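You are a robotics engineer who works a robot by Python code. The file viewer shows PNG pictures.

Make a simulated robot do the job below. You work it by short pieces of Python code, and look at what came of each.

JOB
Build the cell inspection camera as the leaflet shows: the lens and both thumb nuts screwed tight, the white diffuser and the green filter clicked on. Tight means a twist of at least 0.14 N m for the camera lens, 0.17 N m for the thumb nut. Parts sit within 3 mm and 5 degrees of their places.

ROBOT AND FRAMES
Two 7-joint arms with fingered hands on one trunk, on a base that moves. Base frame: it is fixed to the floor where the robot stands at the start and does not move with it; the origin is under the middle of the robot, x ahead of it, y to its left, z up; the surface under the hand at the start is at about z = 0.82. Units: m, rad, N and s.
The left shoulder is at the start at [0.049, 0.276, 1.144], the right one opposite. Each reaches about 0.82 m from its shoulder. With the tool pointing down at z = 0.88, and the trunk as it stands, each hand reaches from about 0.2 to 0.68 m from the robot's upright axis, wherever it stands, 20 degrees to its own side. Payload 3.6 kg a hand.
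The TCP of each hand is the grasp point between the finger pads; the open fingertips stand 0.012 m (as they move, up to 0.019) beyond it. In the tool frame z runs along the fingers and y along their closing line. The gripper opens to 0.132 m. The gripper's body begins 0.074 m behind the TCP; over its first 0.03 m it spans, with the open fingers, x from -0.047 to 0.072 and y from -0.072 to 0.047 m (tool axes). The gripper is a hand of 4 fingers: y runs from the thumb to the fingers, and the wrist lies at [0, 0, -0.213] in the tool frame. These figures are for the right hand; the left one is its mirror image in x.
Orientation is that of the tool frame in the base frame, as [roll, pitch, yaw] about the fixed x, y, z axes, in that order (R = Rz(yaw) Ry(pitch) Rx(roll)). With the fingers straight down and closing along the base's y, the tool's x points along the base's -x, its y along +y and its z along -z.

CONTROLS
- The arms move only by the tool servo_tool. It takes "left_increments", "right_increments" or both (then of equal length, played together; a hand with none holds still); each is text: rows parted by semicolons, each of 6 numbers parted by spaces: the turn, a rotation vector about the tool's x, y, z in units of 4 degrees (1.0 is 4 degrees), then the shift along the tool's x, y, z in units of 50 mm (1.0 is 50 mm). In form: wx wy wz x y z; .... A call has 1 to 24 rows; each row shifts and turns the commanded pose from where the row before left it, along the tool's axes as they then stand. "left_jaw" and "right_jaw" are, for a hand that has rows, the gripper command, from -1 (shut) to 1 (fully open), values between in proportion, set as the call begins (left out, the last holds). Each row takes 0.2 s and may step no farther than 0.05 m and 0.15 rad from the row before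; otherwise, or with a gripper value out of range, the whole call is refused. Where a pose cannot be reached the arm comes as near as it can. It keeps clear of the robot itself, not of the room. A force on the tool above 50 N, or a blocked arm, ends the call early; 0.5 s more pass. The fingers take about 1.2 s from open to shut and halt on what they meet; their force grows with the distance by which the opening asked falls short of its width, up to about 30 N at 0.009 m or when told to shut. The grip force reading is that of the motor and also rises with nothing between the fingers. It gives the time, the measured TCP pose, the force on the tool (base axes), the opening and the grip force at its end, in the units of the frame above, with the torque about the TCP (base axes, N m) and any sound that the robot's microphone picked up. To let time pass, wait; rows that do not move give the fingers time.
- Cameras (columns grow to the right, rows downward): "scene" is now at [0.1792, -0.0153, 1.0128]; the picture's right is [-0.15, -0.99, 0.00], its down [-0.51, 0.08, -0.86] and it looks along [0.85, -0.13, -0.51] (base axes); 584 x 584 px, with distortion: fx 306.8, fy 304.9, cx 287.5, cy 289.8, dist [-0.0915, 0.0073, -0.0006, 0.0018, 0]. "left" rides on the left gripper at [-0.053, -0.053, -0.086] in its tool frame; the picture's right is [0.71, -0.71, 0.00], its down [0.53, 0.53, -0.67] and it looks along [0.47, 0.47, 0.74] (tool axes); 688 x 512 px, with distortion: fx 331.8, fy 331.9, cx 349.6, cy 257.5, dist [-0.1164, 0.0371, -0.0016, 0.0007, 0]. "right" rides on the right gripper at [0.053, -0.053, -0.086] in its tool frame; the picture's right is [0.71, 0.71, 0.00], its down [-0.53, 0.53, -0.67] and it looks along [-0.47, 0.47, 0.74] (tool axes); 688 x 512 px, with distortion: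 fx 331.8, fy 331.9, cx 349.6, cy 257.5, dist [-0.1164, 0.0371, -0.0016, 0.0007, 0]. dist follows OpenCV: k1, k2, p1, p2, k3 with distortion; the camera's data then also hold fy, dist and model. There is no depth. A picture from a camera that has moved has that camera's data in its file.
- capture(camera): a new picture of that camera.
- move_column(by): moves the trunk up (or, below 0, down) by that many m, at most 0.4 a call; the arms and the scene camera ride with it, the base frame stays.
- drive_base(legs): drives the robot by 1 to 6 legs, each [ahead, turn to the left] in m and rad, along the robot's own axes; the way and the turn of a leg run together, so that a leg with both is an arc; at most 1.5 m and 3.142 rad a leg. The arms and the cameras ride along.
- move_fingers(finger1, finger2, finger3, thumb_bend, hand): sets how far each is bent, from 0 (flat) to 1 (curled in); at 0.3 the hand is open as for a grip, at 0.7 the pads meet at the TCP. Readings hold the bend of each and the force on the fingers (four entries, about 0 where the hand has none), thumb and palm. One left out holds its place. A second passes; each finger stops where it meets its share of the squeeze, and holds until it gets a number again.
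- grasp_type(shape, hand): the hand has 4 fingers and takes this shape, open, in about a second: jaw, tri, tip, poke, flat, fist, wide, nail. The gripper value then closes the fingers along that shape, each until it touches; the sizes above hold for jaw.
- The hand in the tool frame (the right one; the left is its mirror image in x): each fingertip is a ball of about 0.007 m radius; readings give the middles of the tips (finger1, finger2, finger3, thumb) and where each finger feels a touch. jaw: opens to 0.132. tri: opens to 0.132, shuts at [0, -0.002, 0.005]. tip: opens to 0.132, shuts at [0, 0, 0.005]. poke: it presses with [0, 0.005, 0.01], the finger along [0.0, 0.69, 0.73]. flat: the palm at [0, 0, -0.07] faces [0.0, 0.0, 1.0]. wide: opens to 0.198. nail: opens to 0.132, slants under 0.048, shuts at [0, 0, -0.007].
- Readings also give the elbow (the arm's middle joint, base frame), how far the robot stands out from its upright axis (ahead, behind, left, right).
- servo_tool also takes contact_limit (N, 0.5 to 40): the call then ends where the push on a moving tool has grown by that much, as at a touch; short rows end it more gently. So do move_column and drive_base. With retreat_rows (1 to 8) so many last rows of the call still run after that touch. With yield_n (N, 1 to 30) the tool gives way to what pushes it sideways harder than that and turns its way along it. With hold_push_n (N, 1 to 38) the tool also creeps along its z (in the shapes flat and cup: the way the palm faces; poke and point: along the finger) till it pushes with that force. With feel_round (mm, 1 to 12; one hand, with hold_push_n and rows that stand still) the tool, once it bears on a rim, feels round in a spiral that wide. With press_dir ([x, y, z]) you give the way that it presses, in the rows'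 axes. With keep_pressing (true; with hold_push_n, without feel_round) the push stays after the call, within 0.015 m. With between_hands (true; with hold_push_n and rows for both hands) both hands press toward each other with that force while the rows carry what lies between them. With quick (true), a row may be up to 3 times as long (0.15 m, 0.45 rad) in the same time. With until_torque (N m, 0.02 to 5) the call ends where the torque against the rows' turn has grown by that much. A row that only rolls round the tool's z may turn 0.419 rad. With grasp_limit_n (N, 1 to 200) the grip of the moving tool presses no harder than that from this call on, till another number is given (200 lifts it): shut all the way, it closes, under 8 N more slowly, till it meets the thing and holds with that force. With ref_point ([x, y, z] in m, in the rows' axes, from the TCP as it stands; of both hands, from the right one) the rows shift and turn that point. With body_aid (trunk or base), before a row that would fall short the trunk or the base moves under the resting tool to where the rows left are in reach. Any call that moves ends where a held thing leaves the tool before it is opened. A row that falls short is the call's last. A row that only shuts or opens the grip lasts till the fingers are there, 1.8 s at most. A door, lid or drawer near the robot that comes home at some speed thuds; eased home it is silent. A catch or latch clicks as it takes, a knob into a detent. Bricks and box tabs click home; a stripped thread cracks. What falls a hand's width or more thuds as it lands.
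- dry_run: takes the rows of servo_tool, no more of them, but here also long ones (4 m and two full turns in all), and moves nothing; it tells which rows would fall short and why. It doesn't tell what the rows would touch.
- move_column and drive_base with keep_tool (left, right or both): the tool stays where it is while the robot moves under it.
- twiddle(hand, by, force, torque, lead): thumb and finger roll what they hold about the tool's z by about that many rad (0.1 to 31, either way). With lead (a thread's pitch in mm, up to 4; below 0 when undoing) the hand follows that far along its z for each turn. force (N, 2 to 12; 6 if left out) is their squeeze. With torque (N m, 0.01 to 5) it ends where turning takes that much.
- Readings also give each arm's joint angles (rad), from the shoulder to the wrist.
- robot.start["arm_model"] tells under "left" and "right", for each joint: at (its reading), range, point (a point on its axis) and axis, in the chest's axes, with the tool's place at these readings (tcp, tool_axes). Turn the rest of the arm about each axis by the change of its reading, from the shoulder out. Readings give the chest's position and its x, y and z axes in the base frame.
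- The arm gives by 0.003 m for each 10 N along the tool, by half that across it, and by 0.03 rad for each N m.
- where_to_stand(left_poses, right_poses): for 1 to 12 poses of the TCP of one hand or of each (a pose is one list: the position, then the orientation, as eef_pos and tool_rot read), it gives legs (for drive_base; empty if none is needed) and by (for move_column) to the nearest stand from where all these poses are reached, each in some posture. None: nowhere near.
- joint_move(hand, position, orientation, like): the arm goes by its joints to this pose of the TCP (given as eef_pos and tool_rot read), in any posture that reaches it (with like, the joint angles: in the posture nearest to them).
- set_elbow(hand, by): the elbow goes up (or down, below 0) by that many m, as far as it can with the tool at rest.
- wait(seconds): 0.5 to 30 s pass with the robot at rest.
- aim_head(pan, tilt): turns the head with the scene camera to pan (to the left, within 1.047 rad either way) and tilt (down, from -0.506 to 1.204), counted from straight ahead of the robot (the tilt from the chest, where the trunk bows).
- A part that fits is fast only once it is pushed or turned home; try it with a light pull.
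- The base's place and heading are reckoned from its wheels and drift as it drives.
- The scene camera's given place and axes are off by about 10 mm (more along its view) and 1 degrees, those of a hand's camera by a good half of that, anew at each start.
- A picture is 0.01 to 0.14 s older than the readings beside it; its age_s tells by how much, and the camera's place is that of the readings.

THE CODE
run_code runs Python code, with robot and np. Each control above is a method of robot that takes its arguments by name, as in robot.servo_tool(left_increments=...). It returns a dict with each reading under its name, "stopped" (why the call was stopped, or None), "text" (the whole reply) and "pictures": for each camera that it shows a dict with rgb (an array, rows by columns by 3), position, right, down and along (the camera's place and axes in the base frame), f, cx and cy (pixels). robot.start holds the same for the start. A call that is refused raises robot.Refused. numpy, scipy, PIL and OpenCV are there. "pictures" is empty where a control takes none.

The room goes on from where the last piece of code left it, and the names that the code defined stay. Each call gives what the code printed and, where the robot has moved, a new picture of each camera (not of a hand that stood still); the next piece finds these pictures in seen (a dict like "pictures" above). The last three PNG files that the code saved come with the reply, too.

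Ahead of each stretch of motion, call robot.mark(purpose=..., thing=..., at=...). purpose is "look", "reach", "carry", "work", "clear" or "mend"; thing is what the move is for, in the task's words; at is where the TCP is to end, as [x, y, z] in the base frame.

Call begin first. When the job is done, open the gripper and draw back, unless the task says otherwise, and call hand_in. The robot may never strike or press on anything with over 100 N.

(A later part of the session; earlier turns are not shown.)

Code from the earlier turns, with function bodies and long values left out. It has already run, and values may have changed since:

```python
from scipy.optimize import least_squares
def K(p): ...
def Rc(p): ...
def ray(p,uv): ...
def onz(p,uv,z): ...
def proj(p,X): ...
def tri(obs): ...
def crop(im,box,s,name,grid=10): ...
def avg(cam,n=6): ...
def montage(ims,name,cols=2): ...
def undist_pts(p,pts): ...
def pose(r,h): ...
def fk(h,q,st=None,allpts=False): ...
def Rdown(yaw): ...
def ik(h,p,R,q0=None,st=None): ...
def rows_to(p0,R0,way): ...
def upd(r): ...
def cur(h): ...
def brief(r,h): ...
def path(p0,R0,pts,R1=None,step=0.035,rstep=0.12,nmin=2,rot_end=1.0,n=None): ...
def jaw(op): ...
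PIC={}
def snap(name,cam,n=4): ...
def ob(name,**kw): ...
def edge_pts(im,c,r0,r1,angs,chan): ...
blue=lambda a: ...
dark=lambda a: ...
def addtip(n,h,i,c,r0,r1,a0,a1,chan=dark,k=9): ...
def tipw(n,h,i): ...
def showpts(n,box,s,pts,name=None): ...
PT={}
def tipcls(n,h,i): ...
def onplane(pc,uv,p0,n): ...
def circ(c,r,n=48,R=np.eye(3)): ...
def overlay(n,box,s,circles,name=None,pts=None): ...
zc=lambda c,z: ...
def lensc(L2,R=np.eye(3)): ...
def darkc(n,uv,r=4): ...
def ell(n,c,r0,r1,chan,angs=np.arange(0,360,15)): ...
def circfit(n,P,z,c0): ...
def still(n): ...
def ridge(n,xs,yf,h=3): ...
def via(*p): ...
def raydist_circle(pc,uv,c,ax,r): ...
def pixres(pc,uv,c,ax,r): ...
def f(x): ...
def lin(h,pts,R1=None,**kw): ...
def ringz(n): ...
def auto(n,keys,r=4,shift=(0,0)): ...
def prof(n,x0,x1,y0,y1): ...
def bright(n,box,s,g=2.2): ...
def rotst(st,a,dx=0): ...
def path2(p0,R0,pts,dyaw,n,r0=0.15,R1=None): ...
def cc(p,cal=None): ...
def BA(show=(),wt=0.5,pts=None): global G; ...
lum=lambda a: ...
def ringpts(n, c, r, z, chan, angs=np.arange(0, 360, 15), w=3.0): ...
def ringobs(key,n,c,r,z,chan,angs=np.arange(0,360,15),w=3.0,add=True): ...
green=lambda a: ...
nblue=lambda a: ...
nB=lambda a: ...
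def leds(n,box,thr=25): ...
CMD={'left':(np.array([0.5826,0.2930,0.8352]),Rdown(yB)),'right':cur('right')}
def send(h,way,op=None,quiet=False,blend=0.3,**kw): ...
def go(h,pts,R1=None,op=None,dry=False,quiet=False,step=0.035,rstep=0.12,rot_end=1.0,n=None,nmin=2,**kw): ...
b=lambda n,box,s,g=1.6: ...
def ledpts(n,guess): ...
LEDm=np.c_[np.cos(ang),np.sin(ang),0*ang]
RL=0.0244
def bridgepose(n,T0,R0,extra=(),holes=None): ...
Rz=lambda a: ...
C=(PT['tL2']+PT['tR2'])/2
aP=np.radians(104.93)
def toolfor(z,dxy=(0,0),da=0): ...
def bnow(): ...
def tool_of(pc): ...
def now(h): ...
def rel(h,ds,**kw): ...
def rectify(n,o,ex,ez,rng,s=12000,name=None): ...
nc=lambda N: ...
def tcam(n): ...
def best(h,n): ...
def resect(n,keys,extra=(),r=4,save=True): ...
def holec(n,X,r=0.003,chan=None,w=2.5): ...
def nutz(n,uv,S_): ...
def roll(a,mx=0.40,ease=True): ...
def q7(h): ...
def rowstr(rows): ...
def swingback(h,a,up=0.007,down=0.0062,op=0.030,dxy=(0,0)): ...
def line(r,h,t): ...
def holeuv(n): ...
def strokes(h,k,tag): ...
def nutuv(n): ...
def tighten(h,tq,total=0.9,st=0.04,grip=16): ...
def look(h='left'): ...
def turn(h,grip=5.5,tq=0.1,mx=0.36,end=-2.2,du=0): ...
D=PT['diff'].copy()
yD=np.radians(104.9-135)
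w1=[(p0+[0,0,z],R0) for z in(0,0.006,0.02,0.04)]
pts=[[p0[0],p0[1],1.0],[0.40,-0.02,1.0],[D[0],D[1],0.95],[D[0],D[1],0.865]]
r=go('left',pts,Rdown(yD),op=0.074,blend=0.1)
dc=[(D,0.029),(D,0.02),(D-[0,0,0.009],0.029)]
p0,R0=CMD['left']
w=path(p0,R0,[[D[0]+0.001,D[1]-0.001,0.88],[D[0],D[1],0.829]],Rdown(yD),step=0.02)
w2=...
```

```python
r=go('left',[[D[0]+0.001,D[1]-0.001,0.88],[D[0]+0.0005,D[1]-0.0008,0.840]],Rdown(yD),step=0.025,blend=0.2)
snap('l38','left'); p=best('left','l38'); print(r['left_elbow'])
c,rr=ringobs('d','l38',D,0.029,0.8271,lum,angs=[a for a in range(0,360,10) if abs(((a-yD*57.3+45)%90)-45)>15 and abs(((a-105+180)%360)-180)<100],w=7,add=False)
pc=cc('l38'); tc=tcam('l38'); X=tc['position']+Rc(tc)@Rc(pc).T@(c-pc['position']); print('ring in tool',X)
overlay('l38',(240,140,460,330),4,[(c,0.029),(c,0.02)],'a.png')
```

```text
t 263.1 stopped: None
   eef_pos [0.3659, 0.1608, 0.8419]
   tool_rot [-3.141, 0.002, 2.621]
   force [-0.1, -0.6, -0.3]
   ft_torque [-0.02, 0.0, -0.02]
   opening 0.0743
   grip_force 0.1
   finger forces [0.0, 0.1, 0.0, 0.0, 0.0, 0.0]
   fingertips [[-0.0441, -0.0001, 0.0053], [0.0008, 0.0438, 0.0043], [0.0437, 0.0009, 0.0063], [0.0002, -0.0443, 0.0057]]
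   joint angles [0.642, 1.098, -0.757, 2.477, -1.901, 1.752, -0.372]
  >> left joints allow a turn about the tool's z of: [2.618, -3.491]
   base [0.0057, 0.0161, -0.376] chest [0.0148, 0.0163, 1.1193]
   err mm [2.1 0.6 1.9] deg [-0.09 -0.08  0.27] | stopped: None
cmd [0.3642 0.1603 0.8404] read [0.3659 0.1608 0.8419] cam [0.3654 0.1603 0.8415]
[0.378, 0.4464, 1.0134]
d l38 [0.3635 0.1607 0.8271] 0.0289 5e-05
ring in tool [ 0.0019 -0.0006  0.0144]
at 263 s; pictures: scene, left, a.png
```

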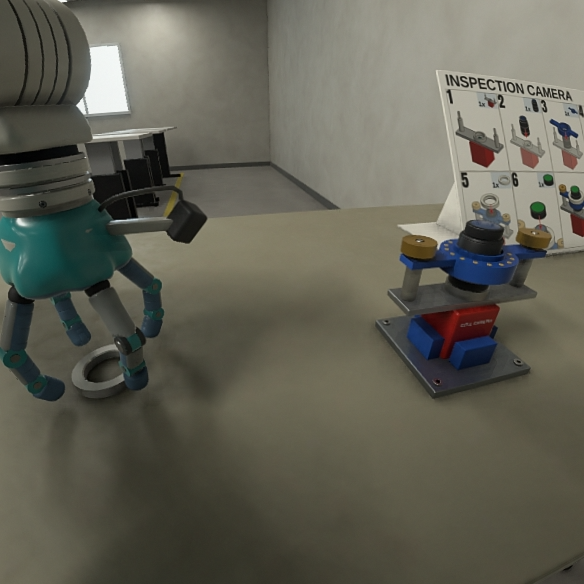

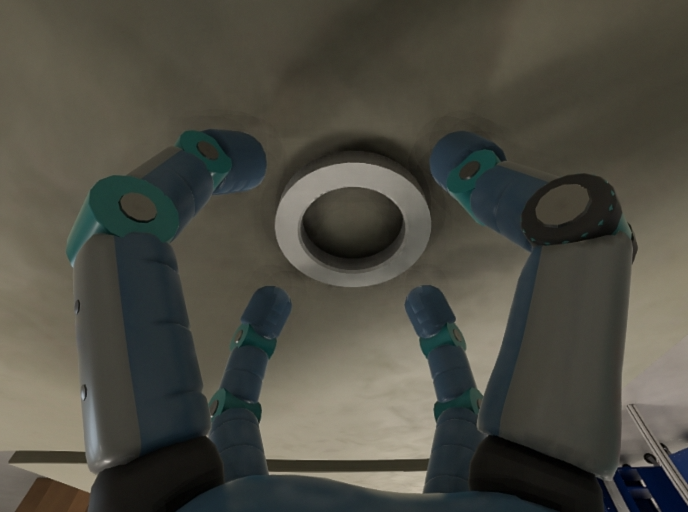

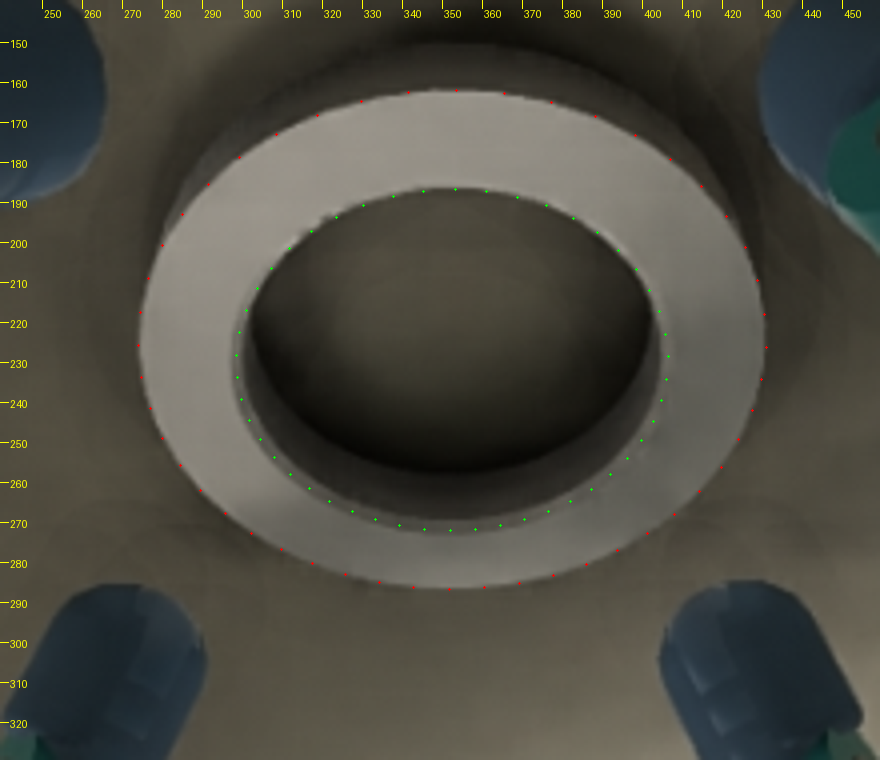

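```python
d=CMD['left'][1]@(X-np.array([-0.0003,0.0003,0])); print(d)
r=rel('left',[[d[0],d[1],-z] for z in(0.004,0.007,0.0085,0.0097,0.0107,0.0117,0.0127)],op=0.067,contact_limit=2.5)
snap('l39','left'); p=best('left','l39')
```

```text
[-0.0023  0.0003 -0.0144]
t 264.6 stopped: stopped in row 5 (left hand): the force on the tool changed by as much as was asked; the commanded pose now lies on the row's line, as far along as the tool got
   eef_pos [0.3649, 0.1591, 0.8339]
   tool_rot [-3.141, 0.002, 2.621]
   force [0.5, 0.9, 0.8]
   ft_torque [0.05, -0.06, -0.02]
   opening 0.0668
   grip_force 0.0
   finger forces [0.8, 0.7, 0.2, 0.0, 0.0, 0.0]
   fingertips [[-0.0395, -0.0011, 0.0045], [-0.0001, 0.0399, 0.0046], [0.0402, 0.0004, 0.004], [0.0001, -0.0396, 0.005]]
   joint angles [0.625, 1.089, -0.78, 2.473, -1.939, 1.742, -0.375]
  >> left joints allow a turn about the tool's z of: [2.618, -3.491]
  >> stopped in row 5 (left hand): the force on the tool changed by as much as was asked; the commanded pose now lies on the row's line, as far along as the tool got
   base [0.0057, 0.0161, -0.376] chest [0.0147, 0.0163, 1.1193]
   err mm [ 3.  -1.6  6.2] deg [-0.07 -0.07  0.22] | stopped: stopped in row 5 (left hand): the force on the tool changed by as much as was asked; the commanded pose now lies on the row's line, as far along as the tool got
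cmd [0.3649 0.1591 0.8339] read [0.3649 0.1591 0.8339] cam [0.3638 0.1598 0.8322]
at 265 s; pictures: scene, left
```

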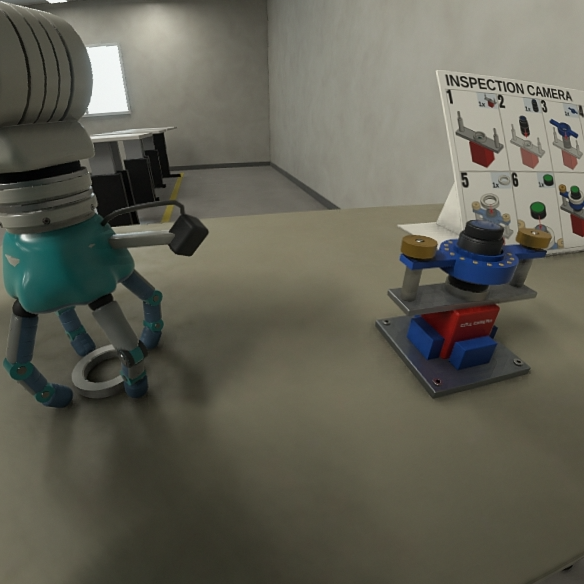

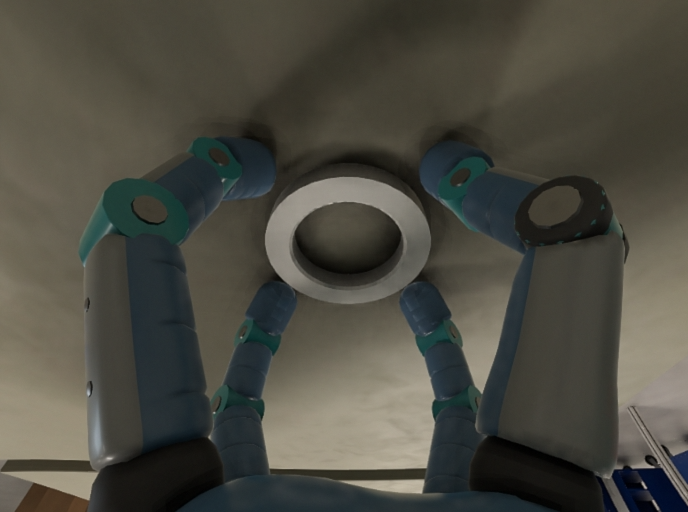

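```python
r=upd(robot.servo_tool(left_increments=still(4),left_jaw=-1,grasp_limit_n=10,hold_push_n=3)); brief(r,'left'); print(r.get('left_touch'))
snap('l40','left');snap('s40','scene')
montage([crop(PIC['l40'],(230,150,470,340),3,None),crop(PIC['s40'],(30,310,180,420),5,None)],'a.png')
```

```text
t 267.0 stopped: None
   eef_pos [0.365, 0.1594, 0.8334]
   tool_rot [-3.141, 0.001, 2.621]
   force [0.7, 1.0, 1.9]
   ft_torque [0.01, -0.01, -0.04]
   opening 0.0521
   grip_force 10.1
   finger forces [9.1, 9.5, 9.6, 0.0, 9.7, 0.0]
   fingertips [[-0.0318, 0.0, 0.0054], [0.0, 0.033, 0.0052], [0.0335, -0.0001, 0.005], [-0.0004, -0.0317, 0.0049]]
   joint angles [0.623, 1.091, -0.78, 2.471, -1.937, 1.74, -0.379]
  >> left joints allow a turn about the tool's z of: [2.618, -3.491]
   base [0.0057, 0.0161, -0.376] chest [0.0148, 0.0163, 1.1192]
[[-0.0283, -0.0002, 0.0051], [0.0003, 0.0294, 0.0044], [0.0288, 0.0, 0.0043], [0.0006, -0.0278, 0.0049]]
at 267 s; pictures: scene, left, a.png
```

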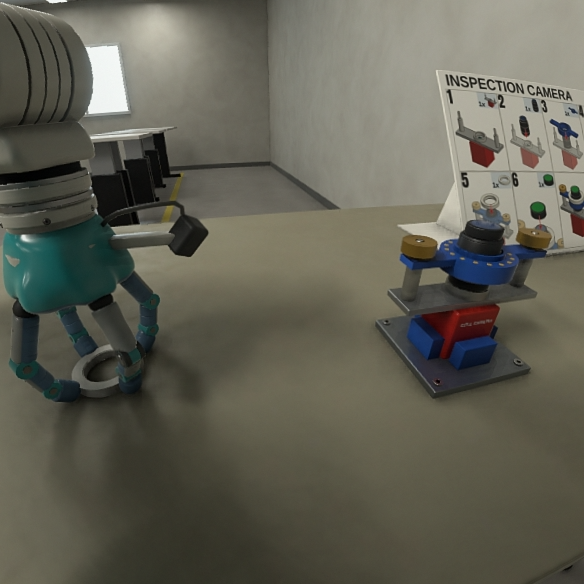

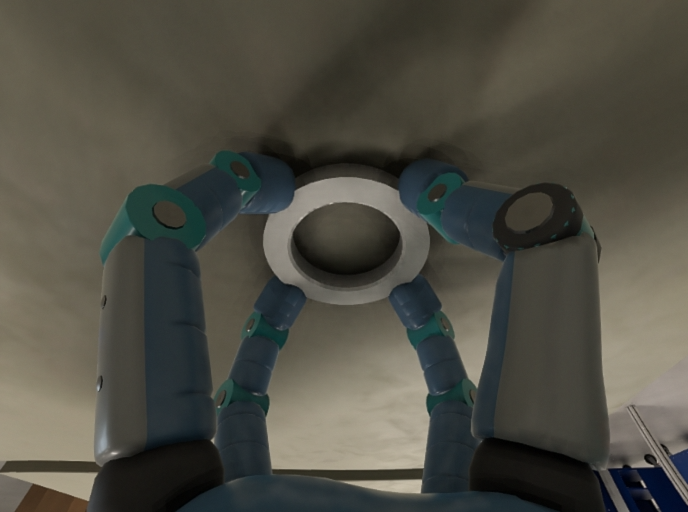

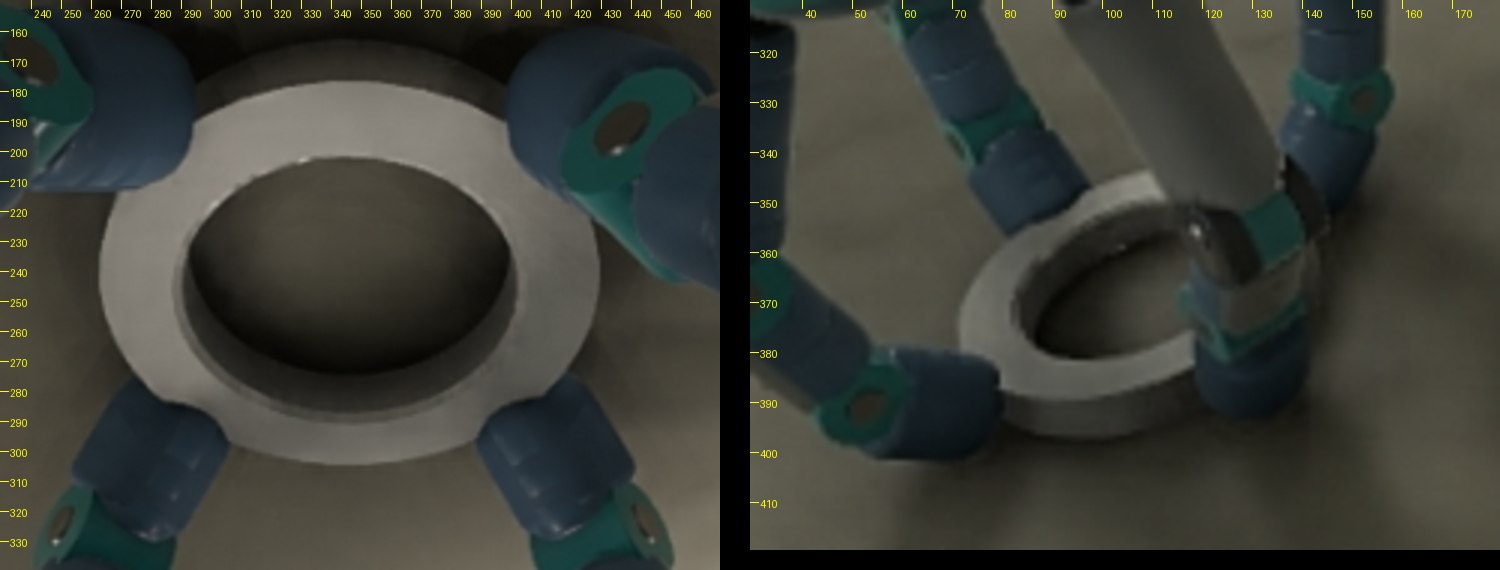

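```python
robot.mark(purpose='carry',thing='white diffuser',at=[0.4125,-0.1431,0.931])
CMD['left']=(np.array([0.3643,0.1597,0.8322]),Rdown(yD))
r=rel('left',[[0,0,0.003],[0,0,0.009],[0.001,-0.002,0.018],[0.002,-0.005,0.028]],blend=0.1); print(r.get('left_touch'))
snap('l41','left')
montage([crop(PIC['l40'],(230,150,470,340),3,None),crop(PIC['l41'],(230,150,470,340),3,None)],'a.png')
```

```text
t 268.2 stopped: None
   eef_pos [0.3659, 0.1541, 0.8594]
   tool_rot [-3.141, 0.002, 2.621]
   force [0.2, 0.4, -0.8]
   ft_torque [0.02, 0.01, 0.01]
   opening 0.0522
   grip_force 9.7
   finger forces [8.6, 8.9, 8.8, 0.1, 9.2, 0.0]
   fingertips [[-0.0318, 0.0, 0.0054], [0.0, 0.033, 0.0052], [0.0335, -0.0001, 0.005], [-0.0004, -0.0317, 0.0049]]
   joint angles [0.707, 1.105, -0.763, 2.484, -1.838, 1.761, -0.337]
  >> left joints allow a turn about the tool's z of: [2.618, -3.316]
   base [0.0057, 0.0161, -0.376] chest [0.0148, 0.016, 1.1193]
   err mm [-0.4 -0.6 -0.8] deg [-0.09 -0.08  0.27] | stopped: None
[[-0.0279, 0.0003, 0.0047], [-0.0001, 0.0298, 0.0054], [0.0296, -0.0002, 0.0056], [-0.0001, -0.0281, 0.0053]]
at 268 s; pictures: scene, left, a.png
```

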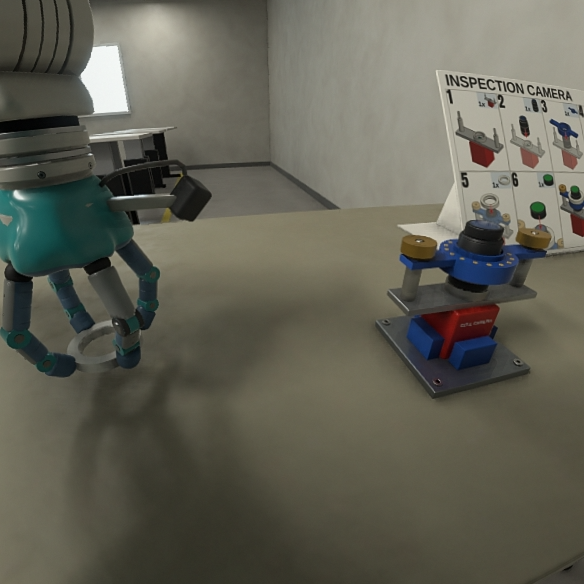

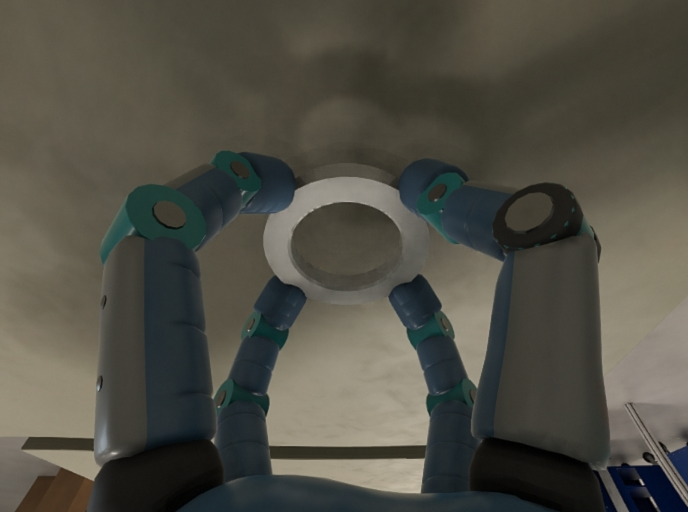

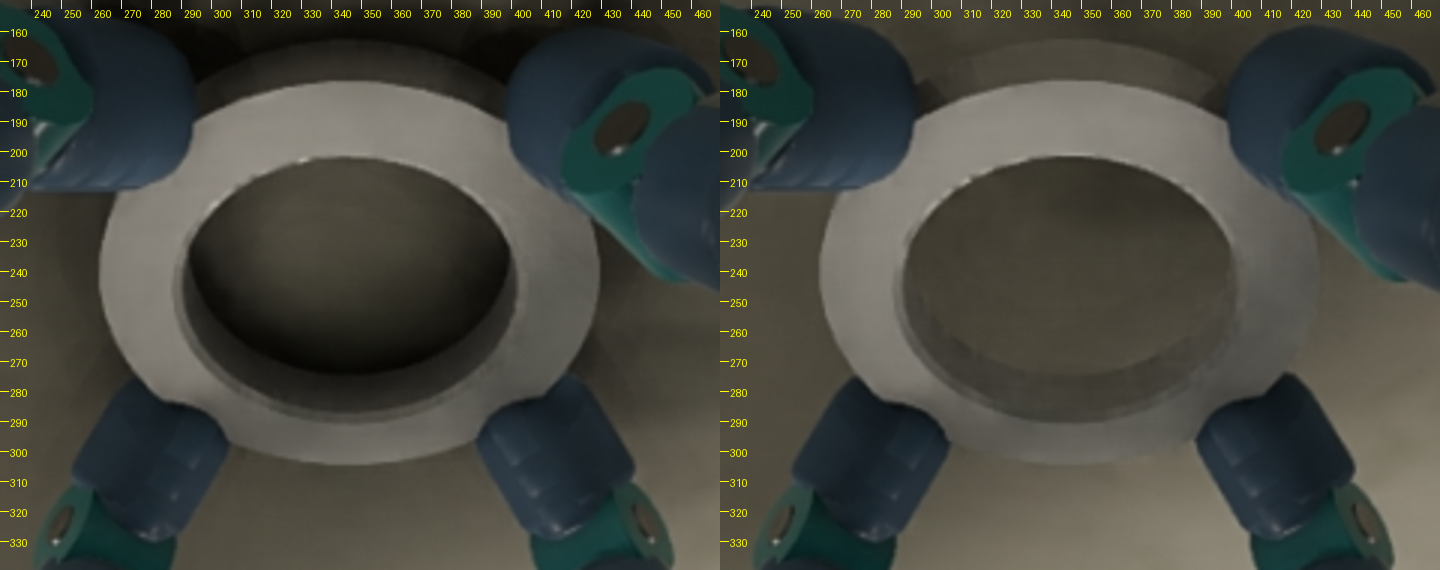

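```python
tg=C[:2]+[0.0005,-0.0008]
pts=[[0.385,0.10,0.94],[0.405,-0.02,0.995],[tg[0],tg[1],1.0],[tg[0],tg[1],0.959]]
w=path(*CMD['left'],pts,Rdown(yD),step=0.032); print(np.array([a for a,b in w]))
t=robot.dry_run(left_increments=rows_to(*CMD['left'],w))['text']; print(t); assert t.startswith('every row')
r=send('left',w,blend=0.1)
snap('l42','left');snap('s42','scene')
montage([crop(PIC['l42'],(230,130,470,340),3,None),crop(PIC['s42'],(400,170,560,310),4.5,None)],'a.png')
```

```text
[[ 0.3685  0.148   0.8699]
 [ 0.3717  0.1387  0.8834]
 [ 0.3757  0.1269  0.9   ]
 [ 0.3801  0.112   0.9183]
 [ 0.3849  0.0928  0.9362]
 [ 0.3898  0.0694  0.9521]
 [ 0.3945  0.0432  0.966 ]
 [ 0.3989  0.0152  0.9778]
 [ 0.4027 -0.0138  0.987 ]
 [ 0.4059 -0.043   0.9934]
 [ 0.4083 -0.0714  0.9969]
 [ 0.41   -0.098   0.9978]
 [ 0.4116 -0.1219  0.9958]
 [ 0.4127 -0.1401  0.987 ]
 [ 0.413  -0.1439  0.971 ]
 [ 0.413  -0.1439  0.959 ]]
every row is in reach
left fingertips at the last pose, as now bent (base frame): [[0.443, -0.16, 0.953], [0.431, -0.115, 0.953], [0.386, -0.128, 0.953], [0.399, -0.172, 0.953]]
t 271.8 stopped: None
   eef_pos [0.4142, -0.1436, 0.9581]
   tool_rot [-3.141, 0.001, 2.619]
   force [1.0, -0.1, -0.5]
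   ft_torque [0.01, 0.03, -0.02]
   opening 0.0518
   grip_force 9.7
   finger forces [8.2, 8.8, 8.5, 0.0, 9.4, 0.0]
   fingertips [[-0.0318, 0.0, 0.0054], [-0.0002, 0.0341, 0.0046], [0.0335, -0.0001, 0.005], [-0.0004, -0.0317, 0.0049]]
   joint angles [1.614, 0.407, -1.201, 1.494, -1.545, 1.646, -0.312]
  >> left joints allow a turn about the tool's z of: [2.618, -3.316]
   base [0.0057, 0.0161, -0.376] chest [0.0159, 0.0161, 1.1184]
   err mm [ 1.2  0.3 -0.9] deg [-0.06 -0.03  0.16] | stopped: None
at 272 s; pictures: scene, left, a.png
```

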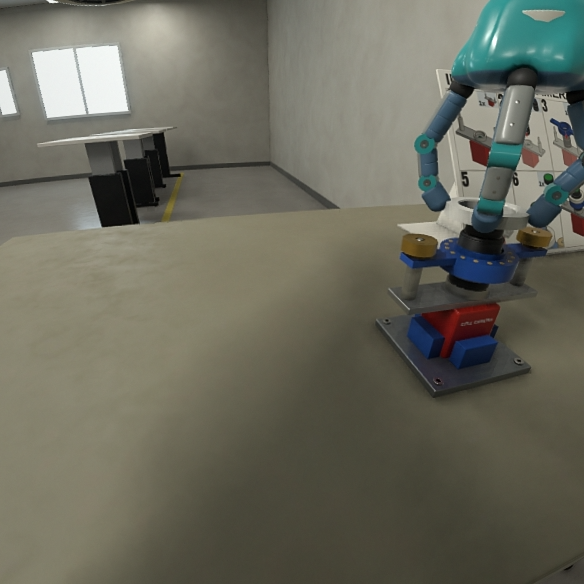

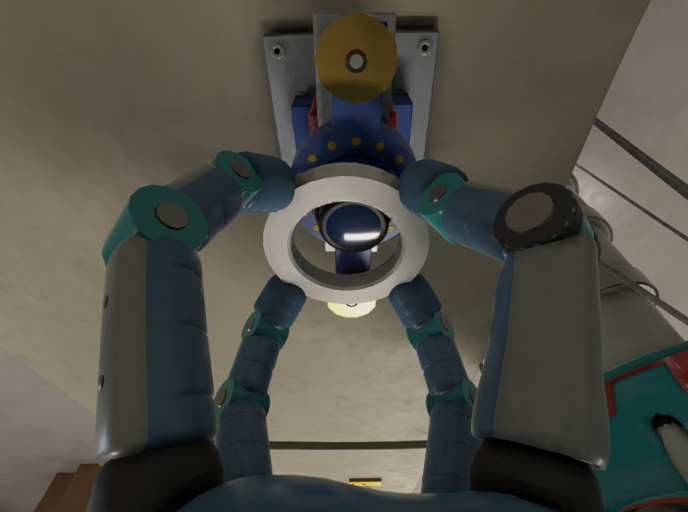

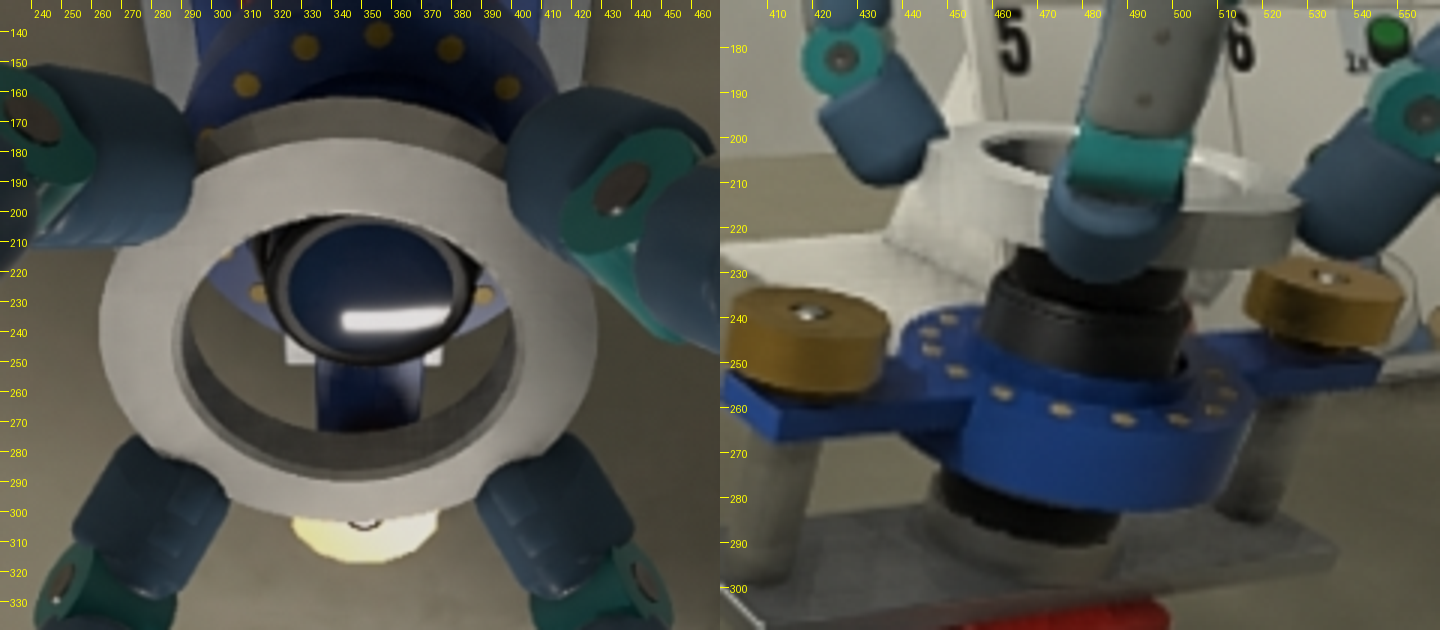

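```python
resect('l42',['sFR','sNR'],r=5)
def fitcircle(n,c,r,chan,angs,w=4,free_r=False):
    for it in range(3):
        P=ringpts(n,c,r,c[2],chan,angs,w if it==0 else 2.5); pc=cc(n); up=np.array([0,0,1.])
        s=least_squares(lambda x:pixres(pc,P,x,up,r),c,x_scale=0.001,loss='soft_l1',f_scale=0.3,diff_step=2e-5); c=s.x
    return c,np.std(s.fun),P
p,R=tool_of('l42'); A=[a for a in range(0,360,6) if abs(((a-np.degrees(yD)+45)%90)-45)>22]
lumabs=lambda a:a.mean(-1)
A2=[a for a in A if abs(((a-105+180)%360)-180)>25]
c0=onz(cc('l42'),(345.5,243),p[2]-0.0058)
cD,sd,P=fitcircle('l42',c0,0.029,lum,A2,w=5); print('ring top',cD,sd,'tool',p)
cL,_=ringobs('lt','l42',zc(C,0.9406),0.0105,0.9406,blue,angs=np.r_[np.arange(170,400,12)],add=False,w=5)
def ledcentre(n,ks,z=0.9166,c0=None):
    g=proj(cc(n),zc(C if c0 is None else c0,z)+RL*LEDm[ks]@Rz(aP).T); Lp=ledpts(n,g); W=np.array([onz(cc(n),u,z) for u in Lp]); cs=W-RL*LEDm[ks]@Rz(aP).T; print('LED centres',(cs[:,:2]*1000).round(1).tolist()); return cs.mean(0)
cB=ledcentre('l42',[6,7,8,9,10]); print(cB,'ring minus bridge',(cD-cB)*1000)
showpts('l42',(230,130,470,340),4,P,'a.png')
```

```text
l42 corr [-0.2  0.1 -0.5 -0.3  0.3  0.2] res [[-0.0, 0.2], [-0.0, -0.2]]
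ring top [ 0.4162 -0.1463  0.9532] 1.4502988227175844 tool [ 0.4145 -0.1433  0.958 ]
lt l42 [ 0.4129 -0.1435  0.9406] 0.0102 0.00043
LED centres [[411.4, -142.7], [411.5, -142.8], [411.6, -142.8], [411.7, -142.8], [411.8, -142.8]]
[ 0.4116 -0.1428  0.9166] ring minus bridge [ 4.5564 -3.5522 36.6421]
at 272 s; pictures: a.png
```

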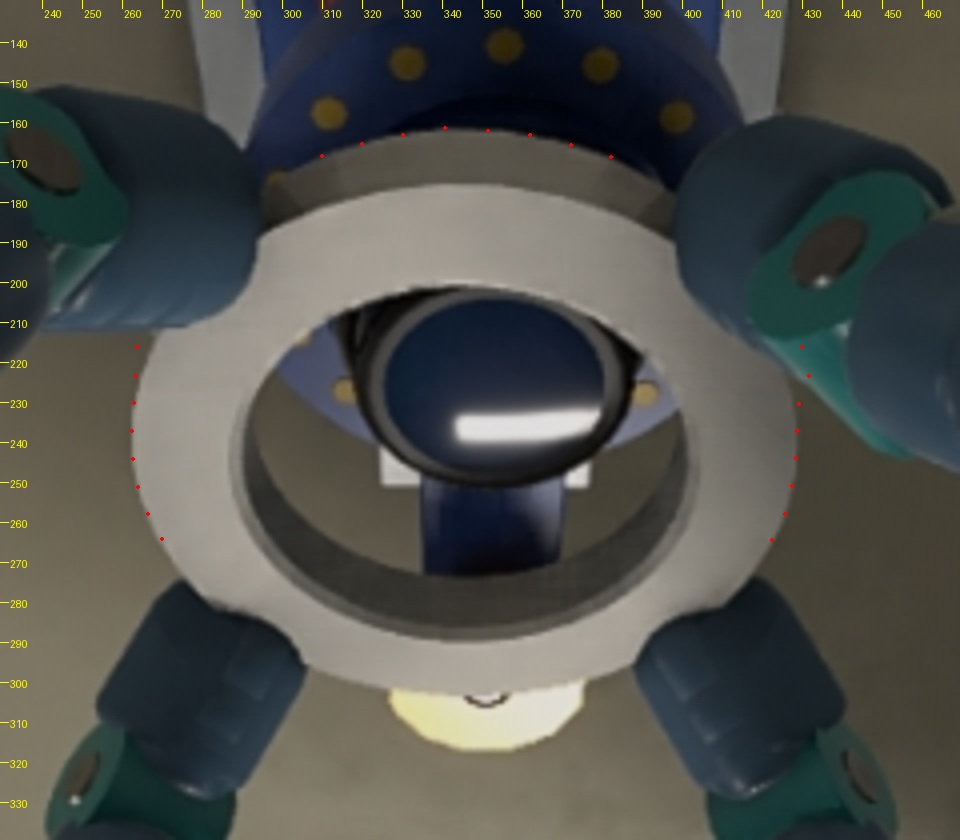

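```python
Pm=np.vstack([[q for q in P if 222<q[1]<266],[(345,175.4),(325,177.5),(365,177.3),(345.5,303),(320,300.6),(375,299.8)]])
pc=cc('l42'); s=least_squares(lambda x:pixres(pc,Pm,x,np.array([0,0,1.]),0.029),cD+[0,0.003,0],x_scale=0.001,loss='soft_l1',f_scale=0.3,diff_step=2e-5); cD=s.x
print(cD,np.std(s.fun),'minus bridge',(cD-cB)*1000)
d=(cB-cD)[:2]; assert np.linalg.norm(d)<0.005
dz=0.9335-cD[2]; print(dz)
r=rel('left',[[d[0]*.8,d[1]*.8,-0.002],[d[0],d[1],-0.007],[d[0],d[1],dz+0.006],[d[0],d[1],dz+0.002],[d[0],d[1],dz]],contact_limit=3,blend=0)
snap('l43','left');snap('s43','scene')
montage([crop(PIC['l43'],(230,130,470,340),3,None),crop(PIC['s43'],(400,170,560,310),4.5,None)],'a.png')
```

```text
[ 0.4152 -0.1422  0.953 ] 1.163121368880609 minus bridge [ 3.5993  0.6195 36.4462]
-0.019546186396684595
t 273.3 stopped: None
   eef_pos [0.4115, -0.1453, 0.9394]
   tool_rot [-3.141, 0.001, 2.621]
   force [0.3, -0.3, -0.1]
   ft_torque [0.03, -0.04, 0.03]
   opening 0.0518
   grip_force 10.2
   finger forces [8.2, 8.8, 8.6, 0.0, 9.4, 0.0]
   fingertips [[-0.0318, 0.0, 0.0054], [-0.0002, 0.0341, 0.0046], [0.0335, -0.0001, 0.005], [-0.0004, -0.0317, 0.0049]]
   joint angles [1.587, 0.394, -1.223, 1.497, -1.573, 1.618, -0.305]
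  >> left joints allow a turn about the tool's z of: [2.618, -3.316]
   base [0.0057, 0.0161, -0.376] chest [0.016, 0.0161, 1.1184]
   err mm [ 2.  -0.8  0. ] deg [-0.05 -0.03  0.26] | stopped: None
at 273 s; pictures: scene, left, a.png
```

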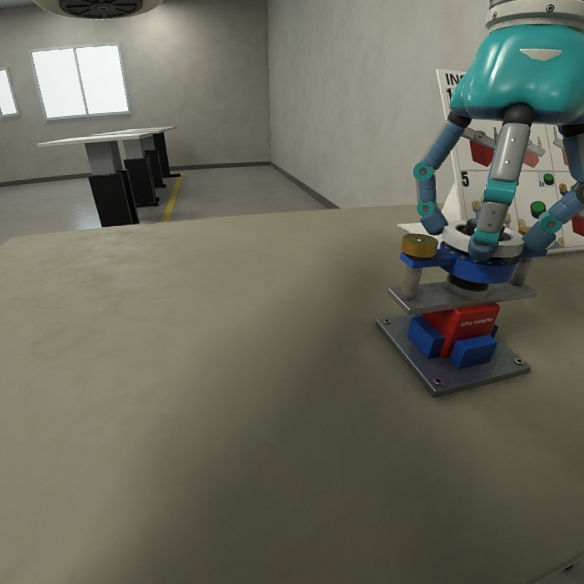

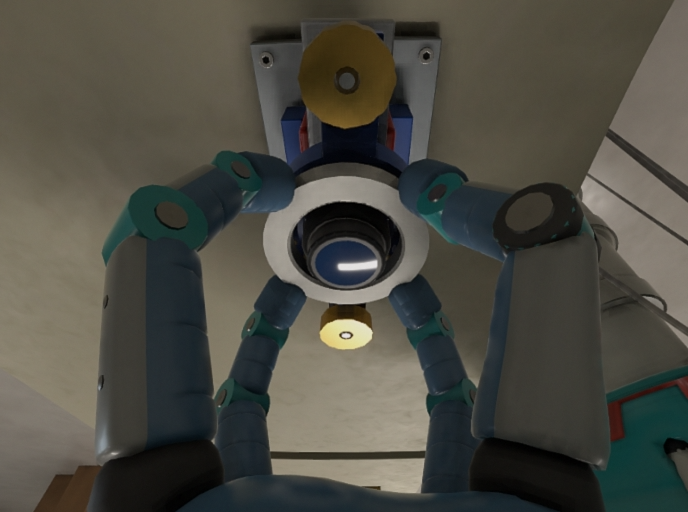

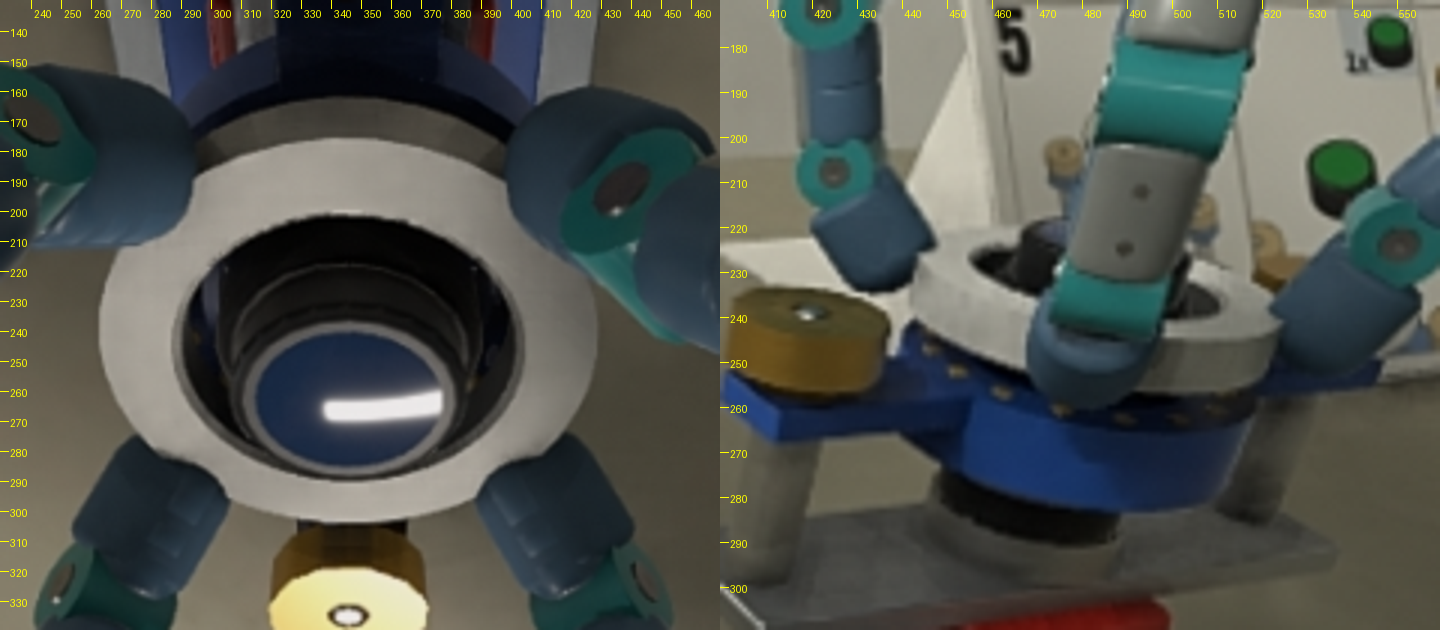

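```python
def fit3(obs,c,r,tilt=False):
    rays=[ray(cc(n),u) for n,P in obs for u in P]; O=np.array([a for a,b in rays]); Dd=np.array([b for a,b in rays])
    def f(x):
        ax=np.array([x[3],x[4],1]) if tilt else np.array([0,0,1.]); ax=ax/np.linalg.norm(ax)
        t=((x[:3]-O)@ax)/(Dd@ax); return np.r_[(np.linalg.norm(O+Dd*t[:,None]-x[:3],axis=1)-r)/0.0002,x[3:]/0.02]
    s=least_squares(f,np.r_[c,0,0],x_scale=0.001,loss='soft_l1'); return s.x[:3],np.degrees(s.x[3:]),np.std(s.fun[:-2])*0.2
resect('l43',['sFR','sNR'],r=5,extra=[(PT['tR2'],(346.5,80.6)),(PT['tL2'],(345.7,334.9))]); resect('s43',['sNL','sNR'],r=3)
print('l42 refit',fit3([('l42',Pm)],cD,0.029))
c0=onz(cc('l43'),(345.5,243),0.9335)
c1,_,_=fit3([('l43',Pm)],c0,0.029)
P1=ringpts('l43',c1,0.029,c1[2],lum,[a for a in range(0,360,5) if abs(((a-np.degrees(yD)+45)%90)-45)>27],2.5)
c1,tl,sd=fit3([('l43',P1)],c1,0.029,True); print('ring',c1,tl,sd)
cL,_=ringobs('lt','l43',zc(C,0.9406),0.0105,0.9406,blue,angs=np.r_[np.arange(-130,100,10)],add=False,w=4)
print('ring - bridge',(c1-cB)*1000,'ring - lens',(c1-cL)*1000)
cs=[(c1,0.029),(c1-[0,0,0.009],0.029),(zc(cB,0.9166),0.028),(zc(cB,0.9026),0.028)]
montage([overlay('l43',(230,130,470,340),3,cs,pts=None),overlay('s43',(420,200,540,300),6,cs)],'a.png')
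```

```text
l43 corr [-1.2  0.2 -1.1  0.  -0.9  1. ] res [[-0.2, 0.4], [0.0, 0.2], [-0.1, -0.2], [0.3, -0.2]]
s43 corr [-0.  -0.1 -0.1  0.1  0.1  0.1] res [[0.1, 0.1], [-0.1, -0.1]]
l42 refit (array([ 0.4152, -0.1422,  0.9531]), array([0., 0.]), np.float64(0.3922869157538774))
ring [ 0.4128 -0.1436  0.9334] [ 0.9094 -0.3231] 0.05936347432610404
lt l43 [ 0.4128 -0.1438  0.9406] 0.0103 3e-05
ring - bridge [ 1.2292 -0.7961 16.7902] ring - lens [ 0.0633  0.2247 -7.2098]
at 273 s; pictures: a.png
```

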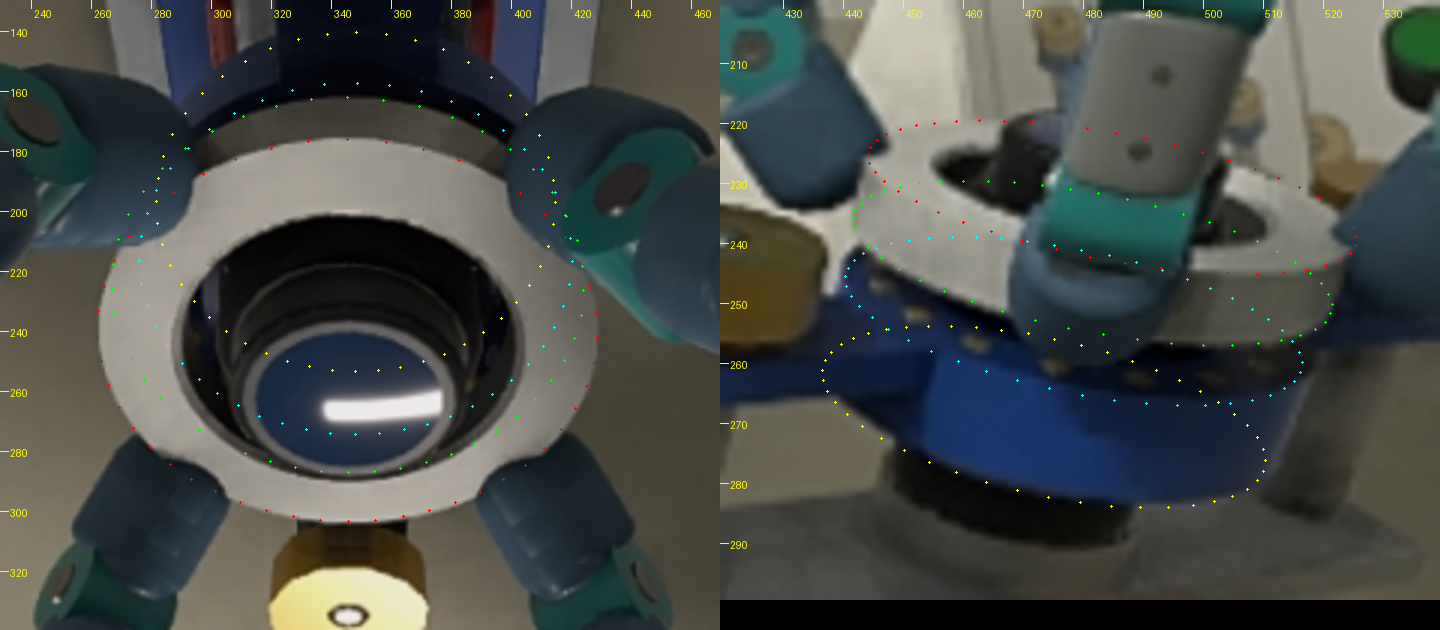

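```python
r=rel('left',[[-0.0008,0.0003,-z] for z in(0.001,0.0025,0.004,0.005,0.006,0.007,0.008,0.009)],contact_limit=4)
snap('l44','left');snap('s44','scene')
montage([crop(PIC['l44'],(230,130,470,340),3,None),crop(PIC['s44'],(420,200,540,300),6,None)],'a.png')
```

```text
t 275.5 stopped: stopped in row 8 (left hand): the force on the tool changed by as much as was asked; the commanded pose now lies on the row's line, as far along as the tool got
   eef_pos [0.4115, -0.1464, 0.9328]
   tool_rot [-3.141, 0.002, 2.621]
   force [0.7, -1.4, 0.6]
   ft_torque [-0.03, -0.02, 0.04]
   opening 0.0518
   grip_force 9.7
   finger forces [8.9, 8.7, 8.7, 0.0, 10.0, 0.0]
   fingertips [[-0.033, 0.0002, 0.0049], [-0.0002, 0.0341, 0.0046], [0.0318, 0.0001, 0.0052], [-0.0004, -0.0317, 0.0049]]
   joint angles [1.578, 0.393, -1.23, 1.504, -1.581, 1.607, -0.3]
  >> left joints allow a turn about the tool's z of: [2.618, -3.316]
  >> heard: snap
  >> stopped in row 8 (left hand): the force on the tool changed by as much as was asked; the commanded pose now lies on the row's line, as far along as the tool got
   base [0.0057, 0.0161, -0.376] chest [0.0161, 0.016, 1.1184]
   err mm [ 2.8 -2.2  2.4] deg [-0.08 -0.08  0.26] | stopped: stopped in row 8 (left hand): the force on the tool changed by as much as was asked; the commanded pose now lies on the row's line, as far along as the tool got
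at 276 s; pictures: scene, left, a.png
```

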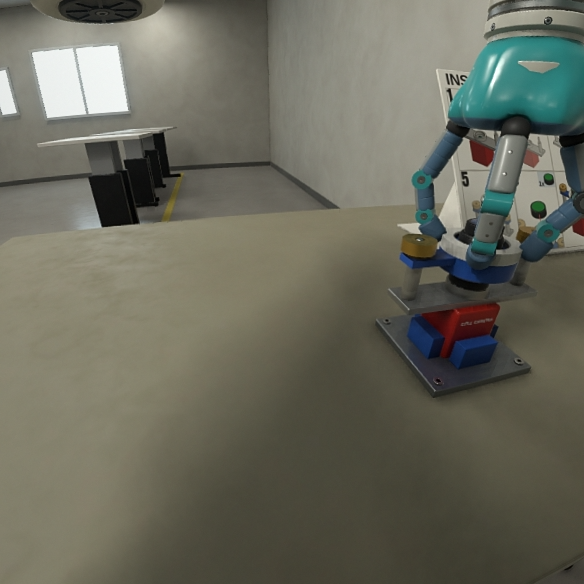

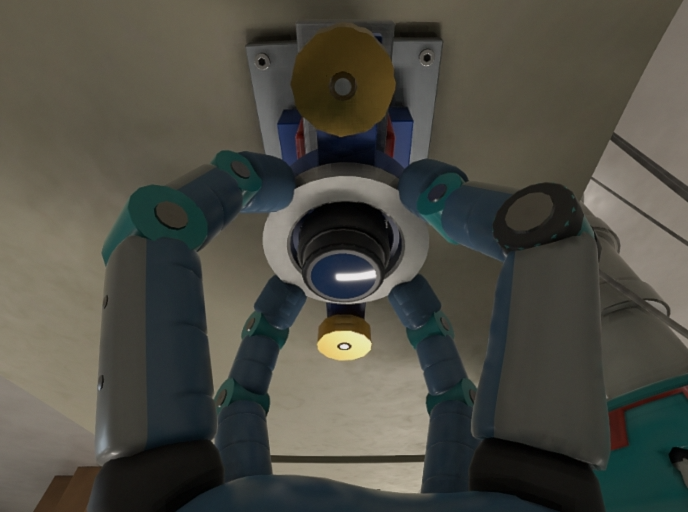

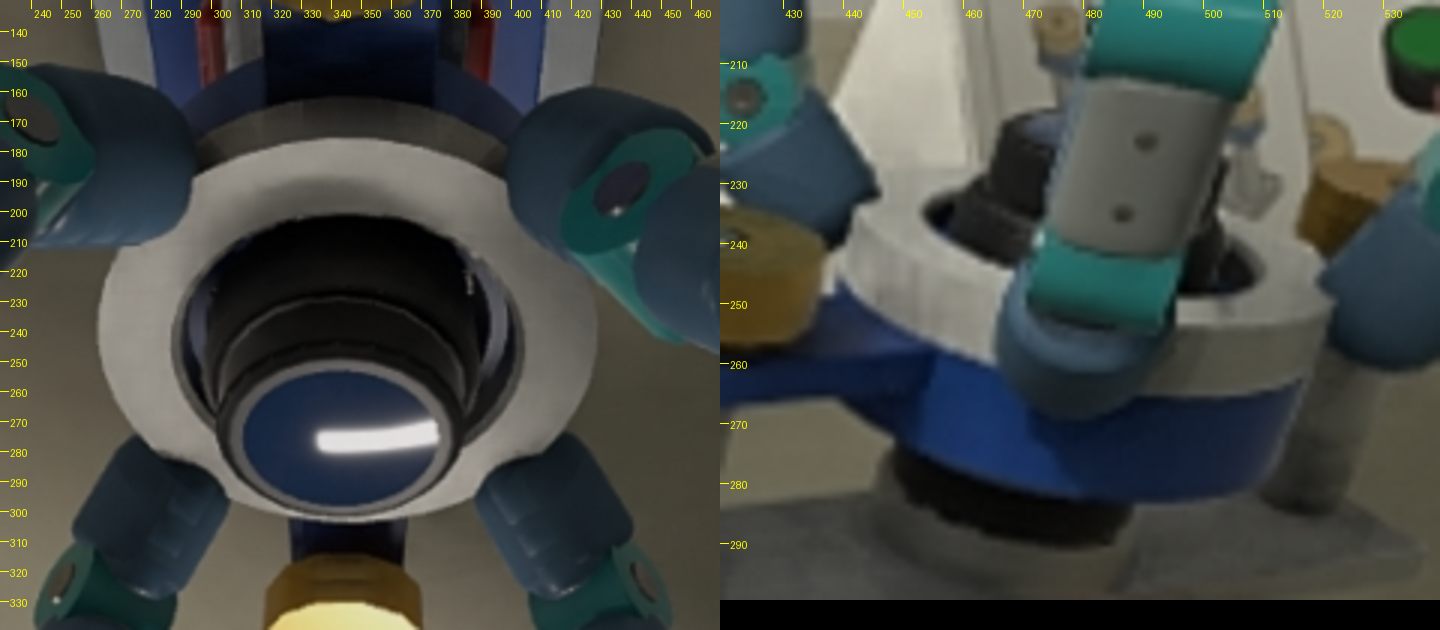

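```python
robot.mark(purpose='work',thing='white diffuser',at=[0.4115,-0.144,0.931])
r=upd(robot.servo_tool(left_increments=still(5),hold_push_n=8)); line(r,'left','press'); print(r.get('left_mean force'))
up=lambda z:'0 0 0 0 0 %.4f'%(-z/0.05)
r=upd(robot.servo_tool(left_increments='; '.join([up(0.0012)]*2+[up(0.0008)])+'; '+still(3))); line(r,'left','pull'); print(r.get('left_mean force'))
snap('l45','left');snap('s45','scene')
montage([crop(PIC['l45'],(230,130,470,340),3,None),crop(PIC['s45'],(420,200,540,300),6,None)],'a.png')
```

```text
press t 277.0 pos [0.411, -0.1445, 0.933] rot [-3.139, 0.004, 2.621] F [1.2, -1.0, 9.4] Tz 0.04 op 0.0521 grip 9.4 q7 -0.3 elbow z 1.1357 | stop: None []
[0.95, -1.05, 7.16]
pull t 278.7 pos [0.4114, -0.1435, 0.9319] rot [-3.139, 0.002, 2.621] F [0.6, -2.0, 4.8] Tz 0.01 op 0.0521 grip 9.8 q7 -0.3 elbow z 1.1379 | stop: None []
[1.22, -1.47, 3.48]
at 279 s; pictures: scene, a.png
```

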